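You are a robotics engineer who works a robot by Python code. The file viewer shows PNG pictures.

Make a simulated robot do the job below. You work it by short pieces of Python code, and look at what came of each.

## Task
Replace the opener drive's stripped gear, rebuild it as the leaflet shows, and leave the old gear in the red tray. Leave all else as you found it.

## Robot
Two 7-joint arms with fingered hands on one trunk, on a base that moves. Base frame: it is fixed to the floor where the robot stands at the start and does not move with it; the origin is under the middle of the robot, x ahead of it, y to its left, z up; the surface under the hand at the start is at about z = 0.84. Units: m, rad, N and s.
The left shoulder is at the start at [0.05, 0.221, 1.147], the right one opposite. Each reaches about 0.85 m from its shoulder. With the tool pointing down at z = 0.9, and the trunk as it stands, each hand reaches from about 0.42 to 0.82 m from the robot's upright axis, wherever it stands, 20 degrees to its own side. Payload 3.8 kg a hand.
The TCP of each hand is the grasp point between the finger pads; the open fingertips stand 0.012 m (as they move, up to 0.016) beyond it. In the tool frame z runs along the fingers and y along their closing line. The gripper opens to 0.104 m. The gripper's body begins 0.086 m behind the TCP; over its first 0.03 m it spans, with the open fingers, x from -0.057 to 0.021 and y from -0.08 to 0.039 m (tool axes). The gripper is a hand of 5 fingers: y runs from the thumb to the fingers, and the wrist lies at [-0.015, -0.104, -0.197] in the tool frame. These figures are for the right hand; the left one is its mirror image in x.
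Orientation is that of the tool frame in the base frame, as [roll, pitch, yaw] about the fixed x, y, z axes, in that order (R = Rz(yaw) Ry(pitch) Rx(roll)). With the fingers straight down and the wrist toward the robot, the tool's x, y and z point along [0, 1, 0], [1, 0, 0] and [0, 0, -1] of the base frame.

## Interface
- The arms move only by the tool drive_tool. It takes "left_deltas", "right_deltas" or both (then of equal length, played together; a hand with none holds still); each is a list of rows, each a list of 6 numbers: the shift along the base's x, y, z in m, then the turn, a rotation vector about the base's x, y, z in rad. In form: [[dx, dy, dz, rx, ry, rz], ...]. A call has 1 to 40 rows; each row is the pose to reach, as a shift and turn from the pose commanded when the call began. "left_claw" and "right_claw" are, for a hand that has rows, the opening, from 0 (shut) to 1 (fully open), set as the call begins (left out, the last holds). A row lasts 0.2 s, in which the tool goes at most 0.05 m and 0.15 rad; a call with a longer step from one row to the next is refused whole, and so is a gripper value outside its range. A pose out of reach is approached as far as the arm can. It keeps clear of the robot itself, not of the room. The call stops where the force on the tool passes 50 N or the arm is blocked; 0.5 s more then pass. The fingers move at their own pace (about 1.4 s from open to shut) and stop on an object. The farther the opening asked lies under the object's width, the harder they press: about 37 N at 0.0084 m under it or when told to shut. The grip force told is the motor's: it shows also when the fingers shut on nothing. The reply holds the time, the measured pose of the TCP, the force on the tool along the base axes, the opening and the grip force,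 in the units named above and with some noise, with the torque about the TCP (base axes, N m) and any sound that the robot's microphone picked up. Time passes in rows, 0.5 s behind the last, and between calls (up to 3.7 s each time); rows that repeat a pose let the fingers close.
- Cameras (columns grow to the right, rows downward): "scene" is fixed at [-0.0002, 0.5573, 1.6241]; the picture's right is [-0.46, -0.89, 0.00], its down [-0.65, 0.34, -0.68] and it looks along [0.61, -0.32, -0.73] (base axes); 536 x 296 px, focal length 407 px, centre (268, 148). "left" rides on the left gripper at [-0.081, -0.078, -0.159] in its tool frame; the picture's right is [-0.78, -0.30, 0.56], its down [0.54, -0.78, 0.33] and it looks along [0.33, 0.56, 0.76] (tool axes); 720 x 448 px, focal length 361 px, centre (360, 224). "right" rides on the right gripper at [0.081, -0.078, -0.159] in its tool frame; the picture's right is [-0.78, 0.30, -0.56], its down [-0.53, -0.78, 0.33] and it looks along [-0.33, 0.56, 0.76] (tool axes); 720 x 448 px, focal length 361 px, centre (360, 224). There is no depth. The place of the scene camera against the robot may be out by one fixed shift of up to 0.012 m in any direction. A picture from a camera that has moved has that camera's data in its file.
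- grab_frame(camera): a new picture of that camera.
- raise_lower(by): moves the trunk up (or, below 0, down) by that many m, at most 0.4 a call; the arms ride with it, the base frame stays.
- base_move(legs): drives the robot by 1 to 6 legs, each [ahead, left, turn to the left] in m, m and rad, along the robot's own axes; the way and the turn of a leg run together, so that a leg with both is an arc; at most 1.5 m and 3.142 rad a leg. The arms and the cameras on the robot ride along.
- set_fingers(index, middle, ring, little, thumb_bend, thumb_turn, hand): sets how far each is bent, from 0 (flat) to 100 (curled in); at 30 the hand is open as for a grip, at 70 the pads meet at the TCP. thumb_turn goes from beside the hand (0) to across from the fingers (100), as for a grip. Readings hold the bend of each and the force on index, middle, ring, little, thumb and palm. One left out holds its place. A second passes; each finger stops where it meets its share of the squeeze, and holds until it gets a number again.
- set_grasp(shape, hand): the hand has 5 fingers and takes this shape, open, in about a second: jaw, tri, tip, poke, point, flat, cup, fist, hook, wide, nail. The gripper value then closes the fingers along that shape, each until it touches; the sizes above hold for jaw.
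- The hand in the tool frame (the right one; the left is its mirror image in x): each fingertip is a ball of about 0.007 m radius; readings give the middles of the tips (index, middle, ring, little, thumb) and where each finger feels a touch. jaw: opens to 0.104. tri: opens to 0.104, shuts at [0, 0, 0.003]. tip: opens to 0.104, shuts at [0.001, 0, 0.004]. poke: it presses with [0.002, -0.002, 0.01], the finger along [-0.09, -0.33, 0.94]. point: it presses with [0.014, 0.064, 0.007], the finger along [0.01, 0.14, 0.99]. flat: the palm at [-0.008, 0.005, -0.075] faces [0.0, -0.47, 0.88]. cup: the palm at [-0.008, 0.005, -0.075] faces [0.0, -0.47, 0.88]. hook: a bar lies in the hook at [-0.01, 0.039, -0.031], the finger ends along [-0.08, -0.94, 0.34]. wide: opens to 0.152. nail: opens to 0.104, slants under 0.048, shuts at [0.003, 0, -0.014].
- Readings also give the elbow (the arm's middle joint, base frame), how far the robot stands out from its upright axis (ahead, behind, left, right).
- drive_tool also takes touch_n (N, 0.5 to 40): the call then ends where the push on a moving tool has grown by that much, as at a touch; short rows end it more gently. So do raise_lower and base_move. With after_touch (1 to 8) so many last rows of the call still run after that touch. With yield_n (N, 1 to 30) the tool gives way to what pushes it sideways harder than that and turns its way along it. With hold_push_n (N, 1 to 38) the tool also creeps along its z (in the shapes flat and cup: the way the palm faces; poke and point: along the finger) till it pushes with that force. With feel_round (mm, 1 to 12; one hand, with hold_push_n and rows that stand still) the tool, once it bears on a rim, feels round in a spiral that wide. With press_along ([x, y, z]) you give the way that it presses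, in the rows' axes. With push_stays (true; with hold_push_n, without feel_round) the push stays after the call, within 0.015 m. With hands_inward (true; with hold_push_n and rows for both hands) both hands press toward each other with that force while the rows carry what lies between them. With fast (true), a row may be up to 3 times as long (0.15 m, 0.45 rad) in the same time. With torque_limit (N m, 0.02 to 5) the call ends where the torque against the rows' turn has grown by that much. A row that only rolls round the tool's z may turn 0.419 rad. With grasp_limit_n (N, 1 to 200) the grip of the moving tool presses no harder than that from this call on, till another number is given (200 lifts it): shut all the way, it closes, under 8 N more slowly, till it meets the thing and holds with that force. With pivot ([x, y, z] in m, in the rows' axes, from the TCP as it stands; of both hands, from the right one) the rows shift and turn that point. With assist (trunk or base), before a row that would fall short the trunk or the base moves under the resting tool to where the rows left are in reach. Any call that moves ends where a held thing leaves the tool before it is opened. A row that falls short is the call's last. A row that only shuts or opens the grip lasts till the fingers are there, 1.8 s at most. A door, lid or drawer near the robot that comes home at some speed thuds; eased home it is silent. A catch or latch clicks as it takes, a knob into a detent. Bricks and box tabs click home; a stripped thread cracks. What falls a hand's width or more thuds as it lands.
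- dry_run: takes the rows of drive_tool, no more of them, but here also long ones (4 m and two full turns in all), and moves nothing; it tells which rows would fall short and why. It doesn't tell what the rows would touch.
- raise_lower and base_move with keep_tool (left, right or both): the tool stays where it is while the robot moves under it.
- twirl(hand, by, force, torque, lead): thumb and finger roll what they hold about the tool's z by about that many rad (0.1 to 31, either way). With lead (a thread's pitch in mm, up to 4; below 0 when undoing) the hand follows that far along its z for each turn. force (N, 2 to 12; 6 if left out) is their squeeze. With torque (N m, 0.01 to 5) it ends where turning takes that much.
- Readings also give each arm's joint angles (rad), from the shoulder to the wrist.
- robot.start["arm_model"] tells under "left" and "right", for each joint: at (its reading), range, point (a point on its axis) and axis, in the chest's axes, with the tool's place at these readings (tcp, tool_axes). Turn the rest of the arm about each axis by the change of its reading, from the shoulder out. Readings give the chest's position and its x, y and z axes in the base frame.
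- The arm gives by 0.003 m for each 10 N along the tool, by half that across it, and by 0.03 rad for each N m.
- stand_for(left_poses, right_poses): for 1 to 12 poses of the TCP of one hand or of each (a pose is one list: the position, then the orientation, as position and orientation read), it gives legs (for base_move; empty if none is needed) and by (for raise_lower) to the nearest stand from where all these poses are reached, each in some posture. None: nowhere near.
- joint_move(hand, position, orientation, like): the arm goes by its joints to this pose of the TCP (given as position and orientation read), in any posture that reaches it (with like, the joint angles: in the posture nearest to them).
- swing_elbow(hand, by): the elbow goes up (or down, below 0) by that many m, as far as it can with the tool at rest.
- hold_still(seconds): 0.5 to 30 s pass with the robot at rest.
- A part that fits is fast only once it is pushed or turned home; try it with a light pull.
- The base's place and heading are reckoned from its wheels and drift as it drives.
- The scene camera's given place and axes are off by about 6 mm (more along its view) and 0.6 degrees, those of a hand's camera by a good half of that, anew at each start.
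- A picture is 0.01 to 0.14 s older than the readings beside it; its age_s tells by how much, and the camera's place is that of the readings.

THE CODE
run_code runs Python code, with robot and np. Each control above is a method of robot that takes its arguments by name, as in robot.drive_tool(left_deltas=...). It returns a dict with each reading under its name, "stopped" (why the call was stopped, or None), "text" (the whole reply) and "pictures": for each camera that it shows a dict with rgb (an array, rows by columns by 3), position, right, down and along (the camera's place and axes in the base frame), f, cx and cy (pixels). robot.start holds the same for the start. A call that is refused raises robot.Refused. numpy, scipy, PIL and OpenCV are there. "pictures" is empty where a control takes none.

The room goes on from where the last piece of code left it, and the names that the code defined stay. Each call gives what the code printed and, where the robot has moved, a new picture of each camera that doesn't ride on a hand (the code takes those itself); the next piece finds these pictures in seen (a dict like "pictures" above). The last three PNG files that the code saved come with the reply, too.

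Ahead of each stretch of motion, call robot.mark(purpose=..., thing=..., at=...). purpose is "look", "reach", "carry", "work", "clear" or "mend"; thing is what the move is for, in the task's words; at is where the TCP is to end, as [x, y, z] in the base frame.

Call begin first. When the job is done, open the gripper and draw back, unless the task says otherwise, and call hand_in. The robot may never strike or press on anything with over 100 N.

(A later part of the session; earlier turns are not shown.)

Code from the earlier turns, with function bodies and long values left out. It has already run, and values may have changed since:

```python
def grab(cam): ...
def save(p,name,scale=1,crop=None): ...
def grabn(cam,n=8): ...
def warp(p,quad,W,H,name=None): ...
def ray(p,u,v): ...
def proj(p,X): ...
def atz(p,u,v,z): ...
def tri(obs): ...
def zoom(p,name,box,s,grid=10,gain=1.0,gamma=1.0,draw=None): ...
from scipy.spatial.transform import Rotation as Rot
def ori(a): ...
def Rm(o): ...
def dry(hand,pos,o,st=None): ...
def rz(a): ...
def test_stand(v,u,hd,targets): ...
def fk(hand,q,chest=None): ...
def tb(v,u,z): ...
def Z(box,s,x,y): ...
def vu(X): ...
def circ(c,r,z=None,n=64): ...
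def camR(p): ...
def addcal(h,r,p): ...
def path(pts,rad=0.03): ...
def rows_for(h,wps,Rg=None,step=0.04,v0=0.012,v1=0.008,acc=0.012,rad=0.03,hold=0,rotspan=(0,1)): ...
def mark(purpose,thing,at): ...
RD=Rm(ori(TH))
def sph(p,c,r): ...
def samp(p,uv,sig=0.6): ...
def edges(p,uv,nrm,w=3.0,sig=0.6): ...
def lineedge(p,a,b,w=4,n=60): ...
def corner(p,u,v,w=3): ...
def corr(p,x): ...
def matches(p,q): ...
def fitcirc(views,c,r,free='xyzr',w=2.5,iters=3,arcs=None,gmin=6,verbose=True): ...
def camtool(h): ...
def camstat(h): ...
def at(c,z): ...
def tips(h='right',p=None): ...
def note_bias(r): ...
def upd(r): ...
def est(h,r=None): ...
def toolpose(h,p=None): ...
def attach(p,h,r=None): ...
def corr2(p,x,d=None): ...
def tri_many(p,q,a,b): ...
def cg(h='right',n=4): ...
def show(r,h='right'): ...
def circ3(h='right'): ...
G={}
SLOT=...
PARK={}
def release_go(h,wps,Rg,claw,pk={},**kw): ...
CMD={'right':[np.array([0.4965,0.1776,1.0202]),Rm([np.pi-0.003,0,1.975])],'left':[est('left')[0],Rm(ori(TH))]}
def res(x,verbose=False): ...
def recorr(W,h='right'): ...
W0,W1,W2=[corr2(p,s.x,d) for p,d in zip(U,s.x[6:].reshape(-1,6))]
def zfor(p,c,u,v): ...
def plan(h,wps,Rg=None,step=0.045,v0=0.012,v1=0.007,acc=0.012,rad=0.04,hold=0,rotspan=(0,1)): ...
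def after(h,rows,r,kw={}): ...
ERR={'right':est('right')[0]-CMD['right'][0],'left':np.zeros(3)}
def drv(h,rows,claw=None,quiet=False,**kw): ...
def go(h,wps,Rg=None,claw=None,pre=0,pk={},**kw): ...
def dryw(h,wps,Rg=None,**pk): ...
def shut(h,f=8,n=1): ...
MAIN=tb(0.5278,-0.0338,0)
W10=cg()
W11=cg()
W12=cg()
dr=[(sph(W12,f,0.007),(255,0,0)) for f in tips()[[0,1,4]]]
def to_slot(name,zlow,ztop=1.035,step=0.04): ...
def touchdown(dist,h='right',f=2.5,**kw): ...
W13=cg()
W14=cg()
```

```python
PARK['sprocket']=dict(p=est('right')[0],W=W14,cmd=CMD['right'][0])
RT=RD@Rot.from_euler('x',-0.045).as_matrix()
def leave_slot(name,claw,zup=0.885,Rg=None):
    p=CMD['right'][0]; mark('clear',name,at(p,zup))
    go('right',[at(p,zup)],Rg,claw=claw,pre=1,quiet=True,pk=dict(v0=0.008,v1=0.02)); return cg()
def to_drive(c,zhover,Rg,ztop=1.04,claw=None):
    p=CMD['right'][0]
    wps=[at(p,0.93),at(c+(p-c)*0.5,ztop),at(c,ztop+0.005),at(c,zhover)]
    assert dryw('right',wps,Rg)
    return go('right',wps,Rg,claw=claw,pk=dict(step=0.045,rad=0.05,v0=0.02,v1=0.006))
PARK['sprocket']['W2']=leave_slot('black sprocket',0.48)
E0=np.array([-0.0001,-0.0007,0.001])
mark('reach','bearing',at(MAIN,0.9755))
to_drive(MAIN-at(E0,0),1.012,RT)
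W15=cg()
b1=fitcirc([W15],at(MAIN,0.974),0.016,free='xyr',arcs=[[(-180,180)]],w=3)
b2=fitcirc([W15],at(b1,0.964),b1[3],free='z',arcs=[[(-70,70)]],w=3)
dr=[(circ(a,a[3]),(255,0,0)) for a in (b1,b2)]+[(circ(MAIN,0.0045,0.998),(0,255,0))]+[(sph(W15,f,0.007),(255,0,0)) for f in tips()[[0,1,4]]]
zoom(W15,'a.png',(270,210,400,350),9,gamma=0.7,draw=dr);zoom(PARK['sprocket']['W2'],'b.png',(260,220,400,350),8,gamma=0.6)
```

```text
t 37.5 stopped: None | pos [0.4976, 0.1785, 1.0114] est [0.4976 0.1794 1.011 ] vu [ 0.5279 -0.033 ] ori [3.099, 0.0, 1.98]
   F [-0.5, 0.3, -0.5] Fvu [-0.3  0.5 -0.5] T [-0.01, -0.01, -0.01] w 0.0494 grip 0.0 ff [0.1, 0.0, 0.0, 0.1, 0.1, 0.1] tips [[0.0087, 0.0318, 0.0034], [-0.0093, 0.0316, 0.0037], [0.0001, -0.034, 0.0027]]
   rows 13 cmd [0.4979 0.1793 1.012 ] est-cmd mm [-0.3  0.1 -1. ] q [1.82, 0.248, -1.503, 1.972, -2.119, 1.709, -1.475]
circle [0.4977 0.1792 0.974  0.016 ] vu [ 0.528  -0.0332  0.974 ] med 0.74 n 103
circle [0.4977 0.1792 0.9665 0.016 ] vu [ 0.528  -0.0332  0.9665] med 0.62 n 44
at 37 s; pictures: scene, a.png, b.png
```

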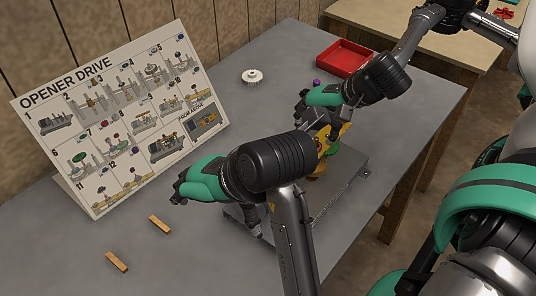

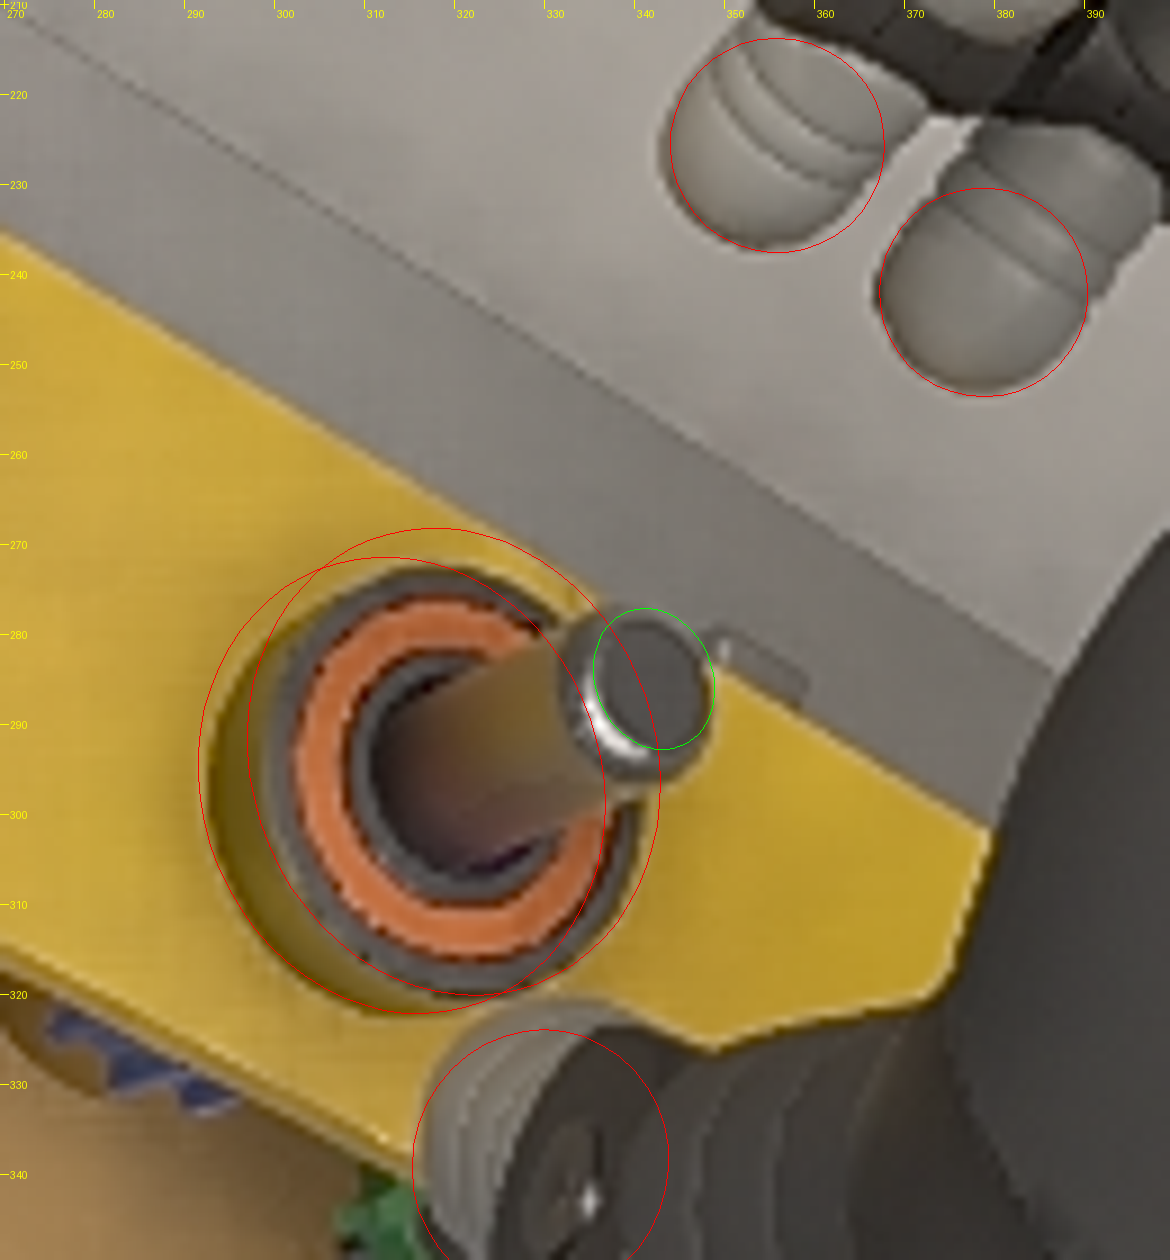

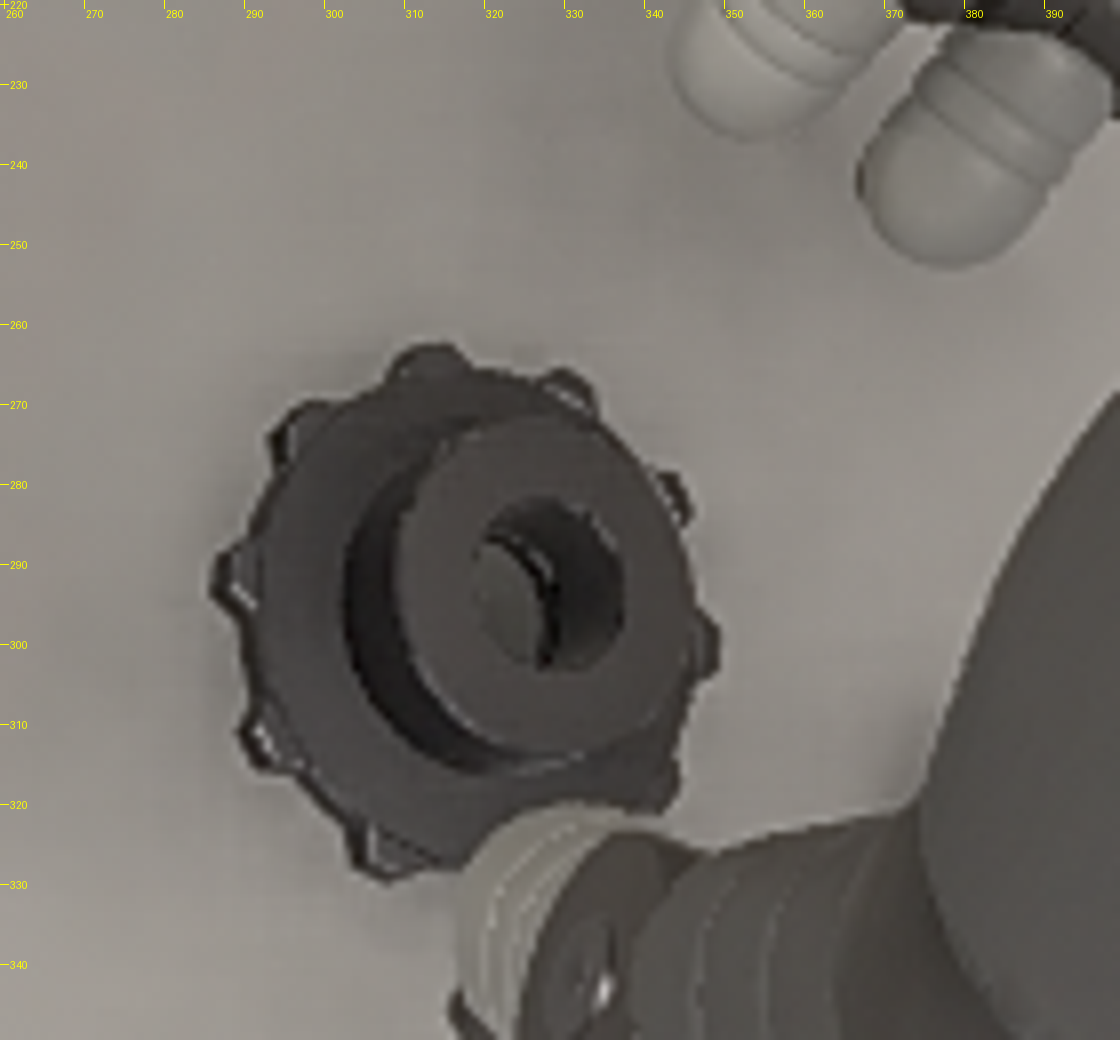

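```python
def descend(c,z,Rg=None,h='right',**kw):
    tg=at(c,z)-ERR[h]; p=CMD[h][0]
    return go(h,[at(tg,p[2]+(tg[2]-p[2])*0.4),tg],Rg,pk=dict(step=0.014,v1=0.005),**kw)
def shut(h,f=8,n=4): return drv(h,[[0,0,0]]*n,claw=0.0,grasp_limit_n=f)
def look(name='a.png',h='right',box=(280,220,400,340),s=10,gamma=0.65,extra=[]):
    W=cg(h); dr=[(sph(W,f,0.007),(255,0,0)) for f in tips(h)[[0,1,4]]]+extra
    zoom(W,name,box,s,gamma=gamma,draw=dr); return W
descend(MAIN,0.9752)
shut('right',8,5)
W16=look();print(circ3())
```

```text
t 38.5 stopped: None | pos [0.4984, 0.1794, 0.975] est [0.4982 0.1797 0.9753] vu [ 0.5286 -0.0329] ori [3.098, 0.002, 1.978]
   F [0.1, -0.8, 0.3] Fvu [-0.2 -0.8  0.3] T [-0.01, -0.01, 0.0] w 0.0494 grip 0.0 ff [0.0, 0.0, 0.0, 0.1, 0.1, 0.1] tips [[0.0087, 0.0318, 0.0034], [-0.0093, 0.0316, 0.0037], [0.0001, -0.034, 0.0027]]
   rows 4 cmd [0.4981 0.1785 0.9762] est-cmd mm [ 0.1  1.2 -0.9] q [1.775, 0.25, -1.571, 1.983, -2.185, 1.665, -1.44]
t 40.8 stopped: None | pos [0.4979, 0.1785, 0.9767] est [0.4974 0.1787 0.9769] vu [ 0.5275 -0.0336] ori [3.098, 0.002, 1.978]
   F [-3.0, -1.9, 3.0] Fvu [-3.5 -0.6  3. ] T [0.05, 0.05, -0.01] w 0.025 grip 7.9 ff [4.1, 1.7, 0.1, 0.1, 8.8, 0.0] tips [[0.0087, 0.0181, 0.0041], [-0.0088, 0.0182, 0.0038], [0.0001, -0.0208, 0.0041]]
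  > left_mean force: [-0.09, -0.13, -0.05]
  > right_mean force: [-1.23, -0.69, 1.72]
  > right_touch: [[0.0082, 0.0144, 0.0071], [-0.0075, 0.0113, 0.0033], -, -, [-0.0007, -0.0188, 0.0072]]
   rows 5 cmd [0.4981 0.1785 0.9762] est-cmd mm [-0.7  0.2  0.7] q [1.777, 0.251, -1.569, 1.986, -2.183, 1.669, -1.436]
(array([-0.0002, -0.0003]), np.float64(0.01345876449309548), array([0.4973, 0.1785, 0.9729]))
at 41 s; pictures: scene, a.png
```

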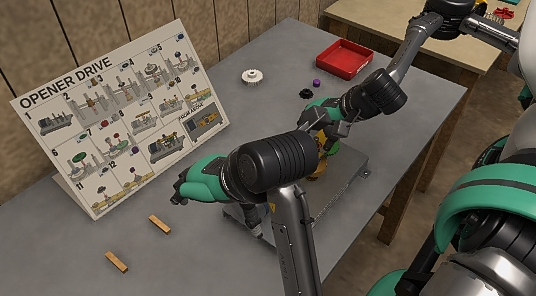

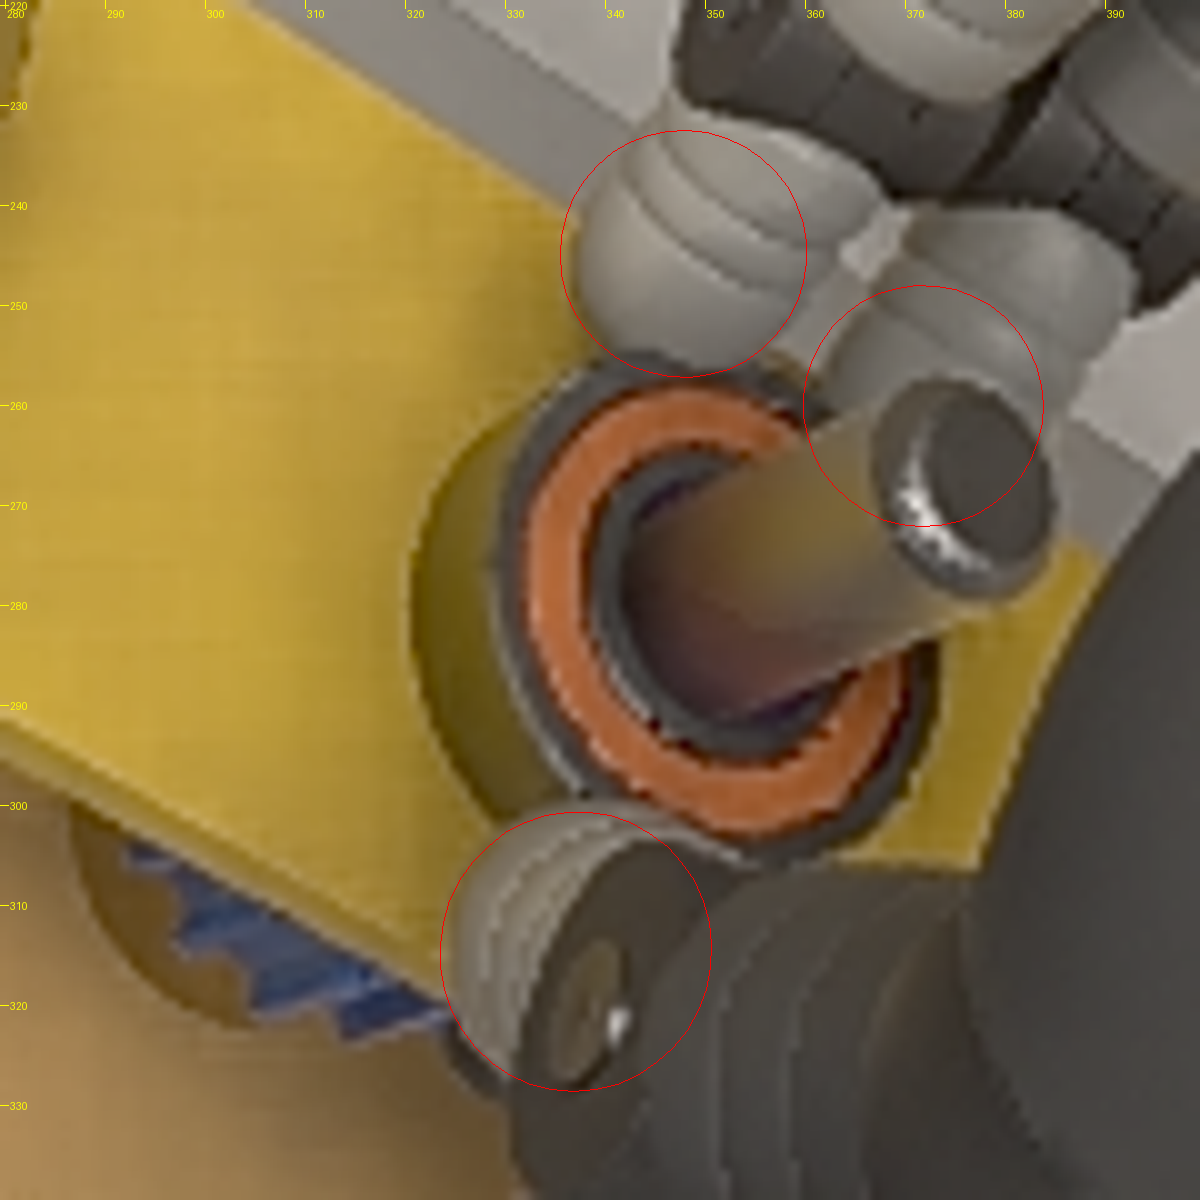

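```python
G['bearing']=dict(p=est('right')[0],W=W16)
mark('carry','bearing',at(SLOT['bearing'],0.854))
def lift(dist,h='right',**kw):
    zs=[];z=0;d=0.003
    while z<dist-1e-6: z=min(dist,z+d);zs.append(z);d=min(d+0.003,0.012)
    return drv(h,[[0,0,z] for z in zs],**kw)
lift(0.048)
W17=look(box=(260,220,400,350));print(circ3())
```

```text
t 42.4 stopped: None | pos [0.4998, 0.178, 1.024] est [0.4982 0.178  1.0243] vu [ 0.528  -0.0345] ori [3.098, 0.001, 1.979]
   F [0.6, -0.2, 0.2] Fvu [ 0.5 -0.4  0.2] T [0.01, 0.0, 0.0] w 0.0251 grip 8.2 ff [4.0, 2.9, 0.0, 0.0, 6.6, 0.0] tips [[0.0087, 0.0181, 0.0041], [-0.0088, 0.0182, 0.0038], [0.0004, -0.0199, 0.0029]]
  > right_touch: [[0.0058, 0.0137, 0.0041], [-0.0077, 0.0133, 0.003], -, -, [0.0007, -0.0153, 0.0034]]
   rows 6 cmd [0.4981 0.1785 1.0242] est-cmd mm [ 0.1 -0.5  0.1] q [1.845, 0.253, -1.484, 1.97, -2.089, 1.716, -1.487]
(array([-0.0002,  0.0001]), np.float64(0.013034864448397007), array([0.4986, 0.178 , 1.0207]))
at 42 s; pictures: scene, a.png
```

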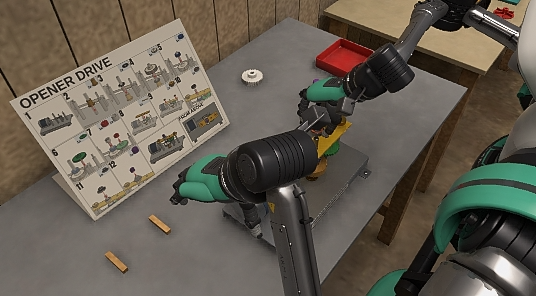

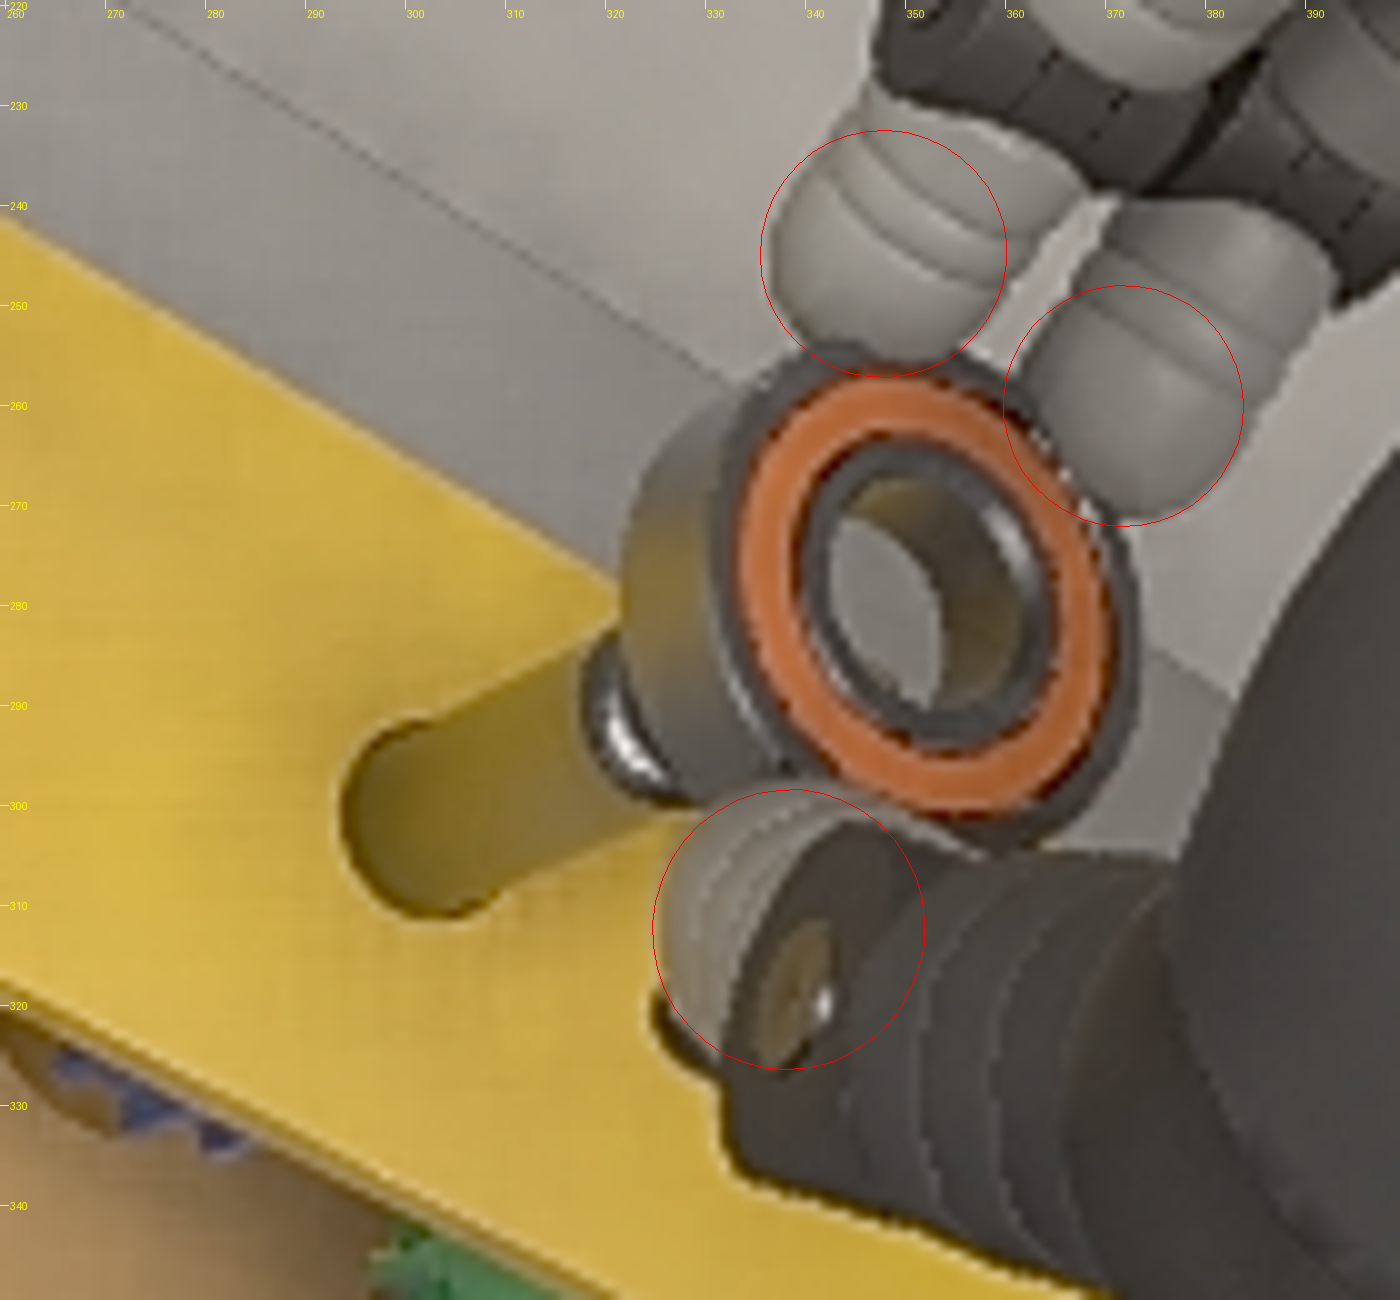

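```python
def to_slot(name,zlow,Rg=None,ztop=1.03,step=0.04):
    s_=SLOT[name]; p=CMD['right'][0]
    wps=[at(p,max(p[2],ztop)+0.005),at(p+(s_-at(p,0))*0.5,max(p[2],ztop)-0.005),at(s_,0.93),at(s_,zlow)]
    assert dryw('right',wps,Rg)
    return go('right',wps,Rg,pk=dict(step=step,rad=0.05))
G['bearing']['held']=W17
to_slot('bearing',0.865)
r=touchdown(0.016)
W18=look()
PARK['bearing']=dict(p=est('right')[0],W=W18,cmd=CMD['right'][0])
if r['stopped']:
    PARK['bearing']['W2']=leave_slot('bearing',0.48)
    save(PARK['bearing']['W2'],'b.png',2)
```

```text
t 45.4 stopped: None | pos [0.7652, 0.0684, 0.8648] est [0.7653 0.0687 0.8643] vu [ 0.7296 -0.2409] ori [3.099, 0.001, 1.978]
   F [-0.4, 0.7, 0.6] Fvu [-0.1  0.8  0.6] T [0.01, 0.05, 0.01] w 0.0244 grip 8.2 ff [3.9, 2.7, 0.0, 0.0, 6.4, 0.0] tips [[0.0087, 0.0181, 0.0041], [-0.0088, 0.0182, 0.0038], [0.0011, -0.0198, 0.0032]]
  > right_touch: [[0.0054, 0.0134, 0.004], [-0.0058, 0.0129, 0.0016], -, -, [0.0018, -0.0141, 0.0034]]
   rows 13 cmd [0.7653 0.0697 0.865 ] est-cmd mm [-0.  -1.  -0.7] q [1.553, 0.675, -1.628, 1.567, -2.309, 1.04, -2.021]
t 46.8 stopped: stopped in row 4 (right hand): the force on the tool changed by as much as was asked; the commanded pose now lies on the row's line, as far along as the tool got | pos [0.7654, 0.0682, 0.853] est [0.7653 0.0684 0.8533] vu [ 0.7295 -0.2411] ori [3.099, 0.001, 1.978]
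   F [-0.5, 0.0, 0.6] Fvu [-0.5  0.2  0.6] T [-0.04, 0.03, 0.0] w 0.0236 grip 8.2 ff [3.9, 2.9, 0.0, 0.0, 7.4, 0.0] tips [[0.0087, 0.0181, 0.0041], [-0.0088, 0.0182, 0.0038], [0.0011, -0.0198, 0.0032]]
  > right_touch: [[0.0061, 0.0132, 0.0043], [-0.0067, 0.013, 0.0034], -, -, [0.0017, -0.016, 0.0046]]
  > stopped in row 4 (right hand): the force on the tool changed by as much as was asked; the commanded pose now lies on the row's line, as far along as the tool got
   rows 4 cmd [0.7653 0.0697 0.854 ] est-cmd mm [ 0.  -1.2 -0.7] q [1.536, 0.67, -1.635, 1.557, -2.328, 1.025, -2.009]
at 49 s; pictures: scene, a.png, b.png
```

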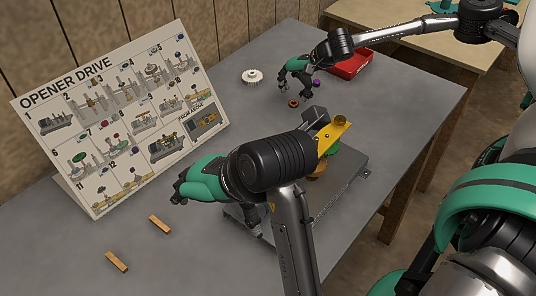

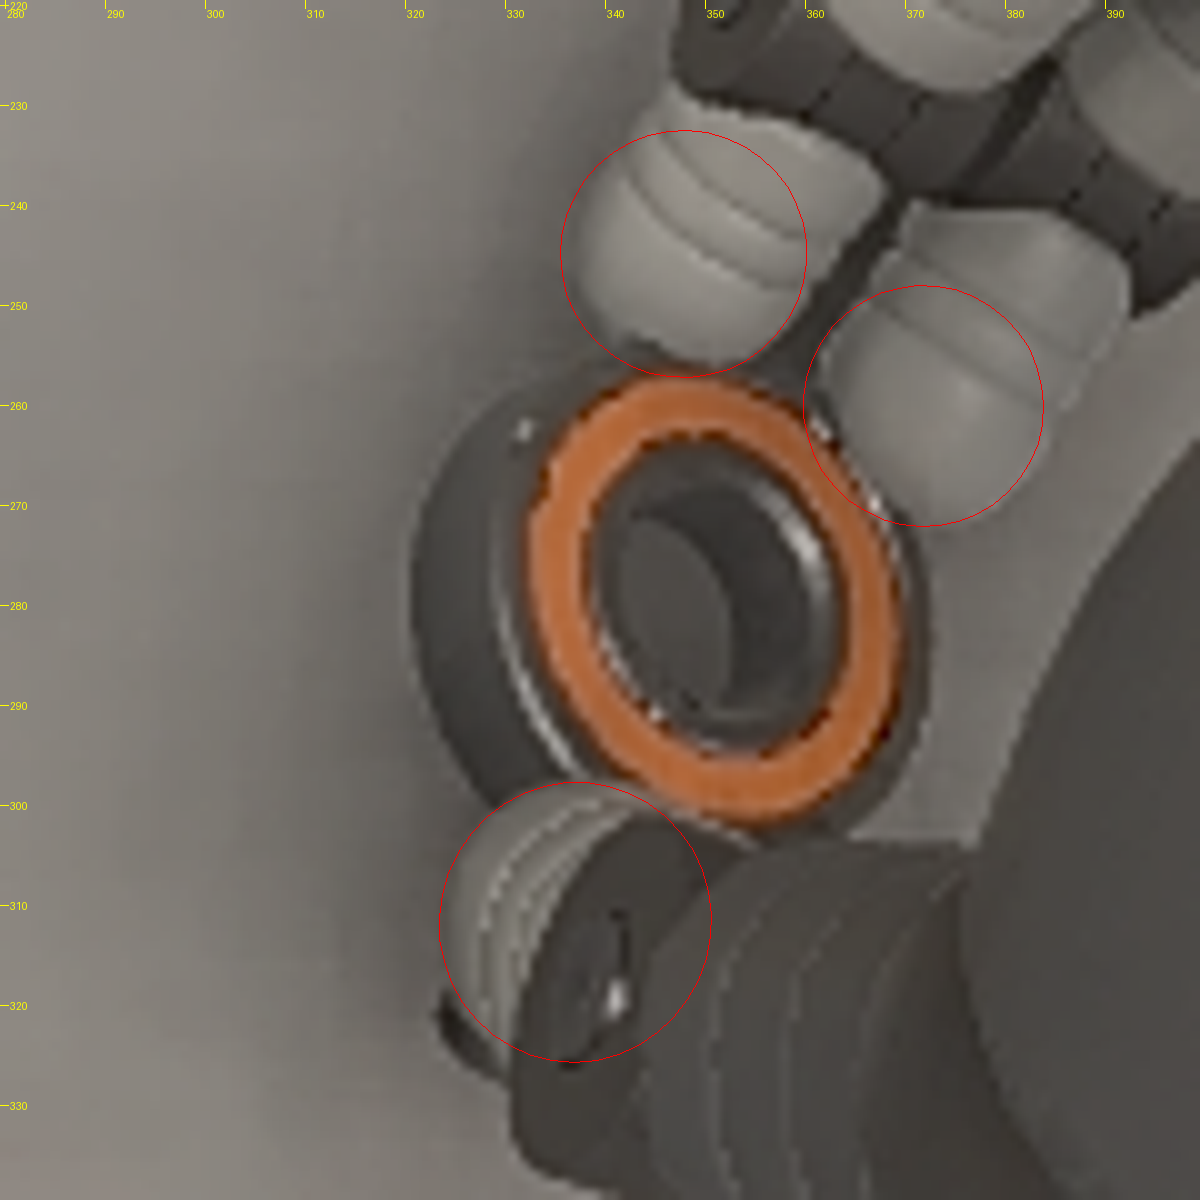

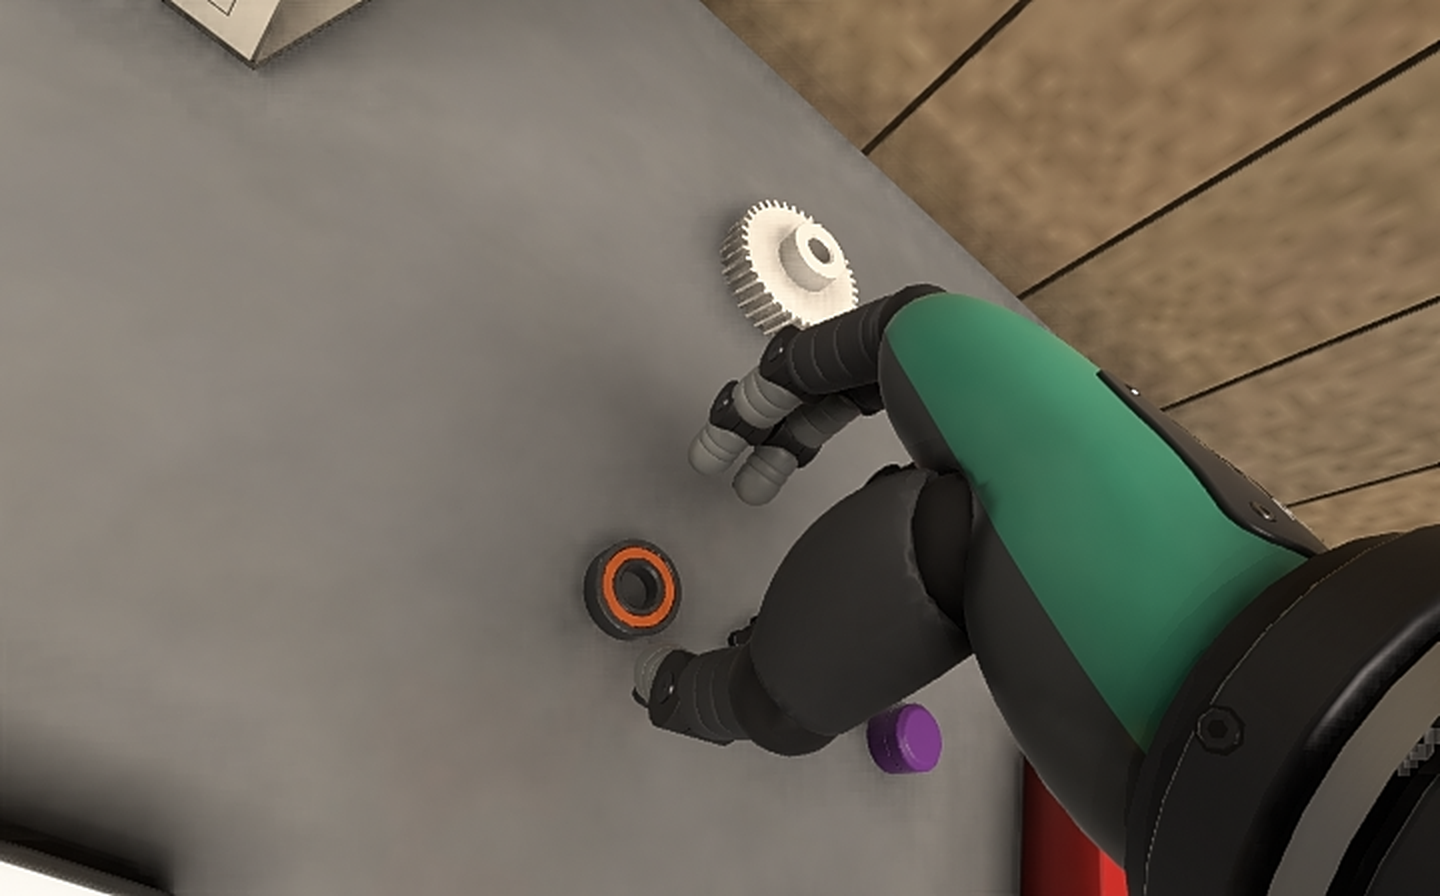

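```python
NL=tb(0.5276,0.0284,0)
NR=at(atz(W0,272.9,323.0,0.98),0);print(vu(NR))
mark('reach','left thumb nut',at(NL,0.9785))
r=upd(robot.set_grasp(shape='tip',hand='right'));show(r);print(r['right_fingertips'])
to_drive(NL,1.008,RD,claw=0.45)
W19=cg()
n1=fitcirc([W19],at(NL,0.9799),0.0036,free='xyr',w=3)
n2=fitcirc([W19],at(n1,0.9799),0.0136,free='xyr',w=2)
n3=fitcirc([W19],at(n2,0.970),0.0138,free='z',arcs=[[(-70,70)]],w=3)
dr=[(circ(a,a[3]),(255,0,0)) for a in (n1,n2,n3)]+[(sph(W19,f,0.007),(255,0,0)) for f in tips()[[0,4]]]
zoom(W19,'a.png',(270,210,400,350),9,gamma=0.7,draw=dr);save(W19,'b.png',2)
```

```text
[ 0.5277 -0.1345  0.    ]
t 50.0 stopped: None | pos [0.7668, 0.0692, 0.8822] est [0.7673 0.069  0.8837] vu [ 0.7316 -0.2414] ori [3.098, -0.001, 1.978]
   F [-0.4, -0.5, -0.1] Fvu [-0.6 -0.3 -0.1] T [-0.02, 0.04, 0.03] w 0.0899 grip 0.0 ff [0.0, 0.0, 0.1, 0.0, 0.0, 0.0] tips [[0.0003, 0.0583, 0.0024], [-0.0089, -0.0042, -0.0436], [0.0003, -0.0589, 0.0006]]
[[0.0003, 0.0583, 0.0024], [-0.0089, -0.0042, -0.0436], [-0.0249, -0.0077, -0.0562], [-0.0361, -0.0083, -0.0619], [0.0003, -0.0589, 0.0006]]
t 53.5 stopped: None | pos [0.4737, 0.2356, 1.0086] est [0.4732 0.2354 1.0086] vu [0.5277 0.0281] ori [3.138, -0.002, 1.982]
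   F [1.2, 0.6, -0.5] Fvu [ 1.3  0.1 -0.5] T [0.0, 0.02, -0.01] w 0.0467 grip 0.1 ff [0.0, 0.0, 0.0, 0.0, 0.0, 0.1] tips [[-0.0003, 0.0305, 0.0043], [-0.009, -0.0039, -0.0464], [-0.0003, -0.0325, 0.0028]]
   rows 13 cmd [0.4729 0.2356 1.008 ] est-cmd mm [ 0.2 -0.2  0.6] q [1.833, 0.044, -1.513, 1.754, -2.084, 1.686, -1.478]
circle [0.4727 0.2353 0.9799 0.0026] vu [0.5273 0.0282 0.9799] med 0.42 n 90
circle [0.4733 0.2355 0.9799 0.0137] vu [0.5279 0.0282 0.9799] med 0.2 n 90
circle [0.4733 0.2355 0.9712 0.0138] vu [0.5279 0.0282 0.9712] med 0.21 n 47
at 54 s; pictures: scene, a.png, b.png
```

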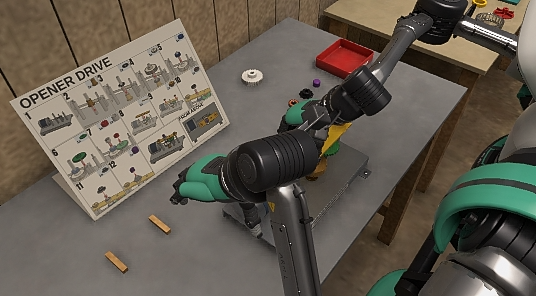

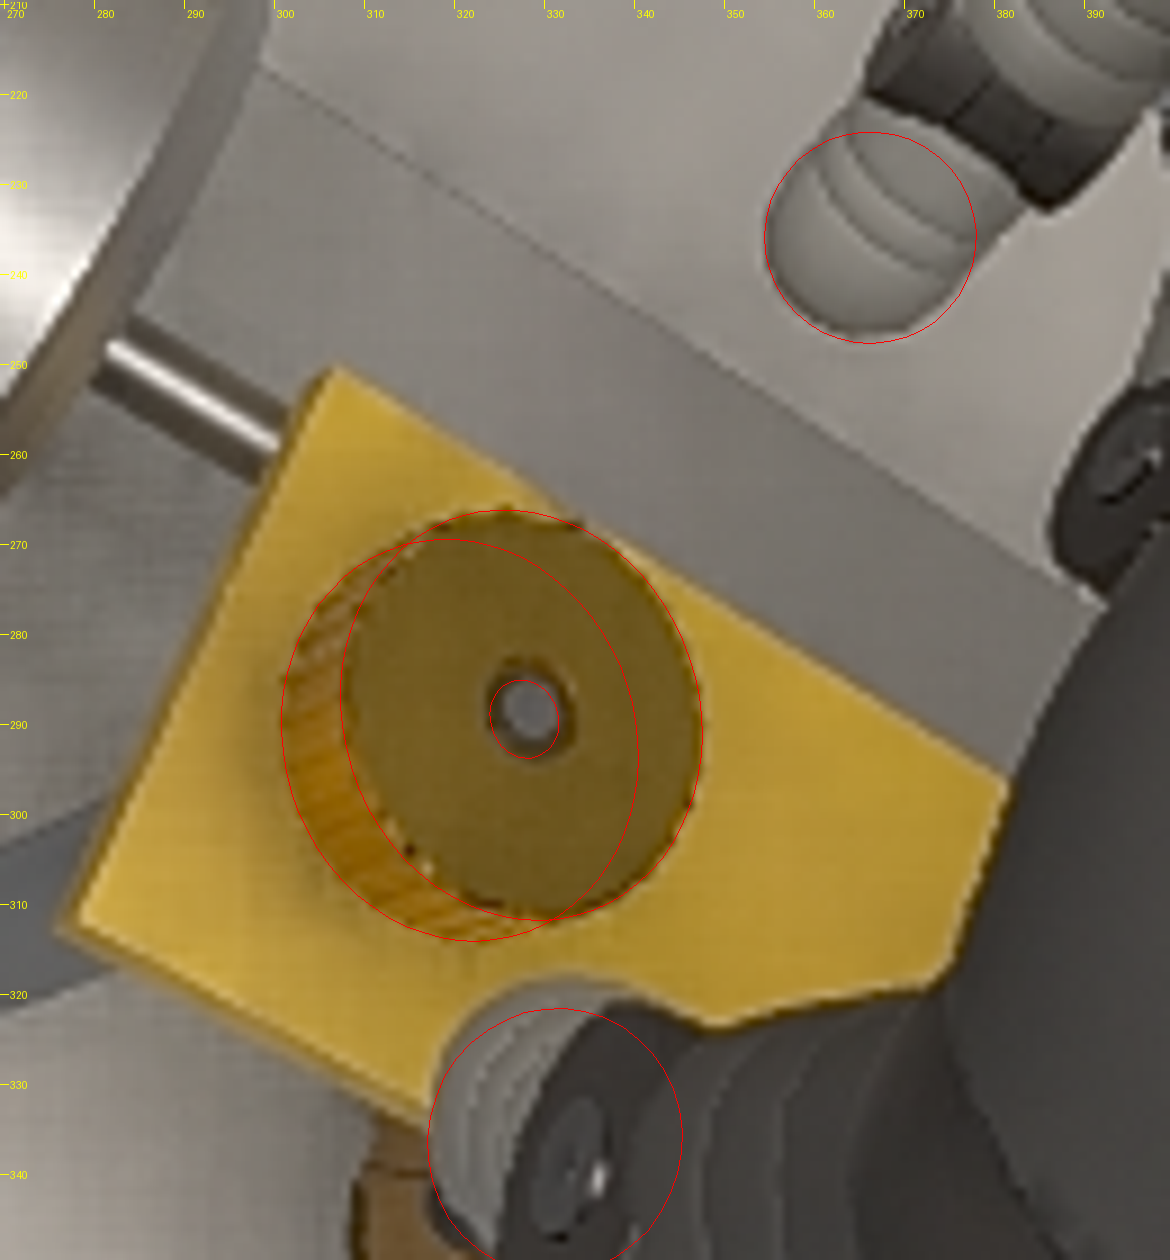

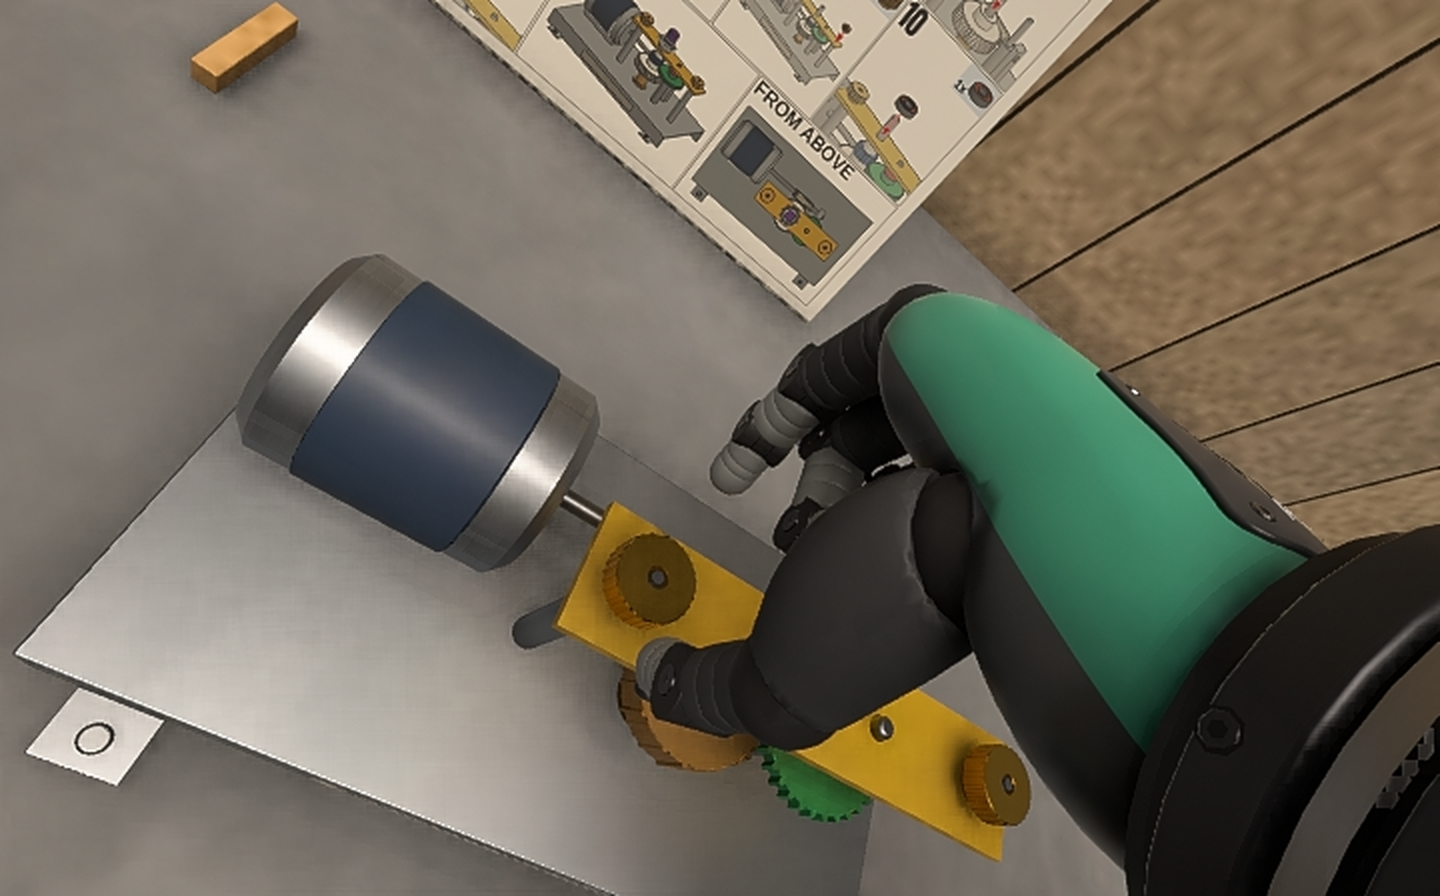

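```python
NL=tb(0.5278,0.0283,0)
descend(NL,0.979,claw=0.36)
W20=cg()
G['nutL']=dict(p=est('right')[0],W=W20,cmd=CMD['right'][0])
mark('work','left thumb nut',at(NL,0.99))
r=upd(robot.twirl(hand='right',by=-6.28,lead=-1.0,force=6));show(r)
W21=look()
zoom(W20,'b.png',(280,220,400,340),10,gamma=0.65)
```

```text
t 54.6 stopped: None | pos [0.4723, 0.238, 0.976] est [0.4722 0.2372 0.9767] vu [0.5276 0.0302] ori [3.138, -0.002, 1.982]
   F [0.0, 0.8, 0.0] Fvu [0.3 0.7 0. ] T [0.0, -0.02, 0.02] w 0.0378 grip 0.0 ff [0.1, 0.1, 0.1, 0.1, 0.0, 0.0] tips [[0.0016, 0.0239, 0.0034], [-0.0088, -0.0036, -0.0474], [0.0008, -0.0233, 0.0038]]
   rows 3 cmd [0.4729 0.2358 0.9784] est-cmd mm [-0.7  1.5 -1.8] q [1.794, 0.038, -1.571, 1.759, -2.129, 1.648, -1.445]
t 122.9 stopped: None | pos [0.4729, 0.2359, 0.9807] est [0.4712 0.2358 0.9813] vu [0.5262 0.0293] ori [-3.13, -0.007, 1.969]
   F [0.1, 1.0, -0.4] Fvu [ 0.5  0.9 -0.4] T [-0.03, 0.0, 0.01] w 0.0366 grip 0.1 ff [0.0, 0.1, 0.0, 0.1, 0.0, 0.0] tips [[-0.001, 0.0261, 0.0037], [-0.0101, -0.0037, -0.047], [0.0, -0.0263, 0.0026]]
  > left_mean force: [0.22, 0.17, 0.03]
  > right_mean force: [0.03, 0.22, -0.26]
  > fingers rolled: -6.283
  > strokes: 7
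at 123 s; pictures: scene, a.png, b.png
```

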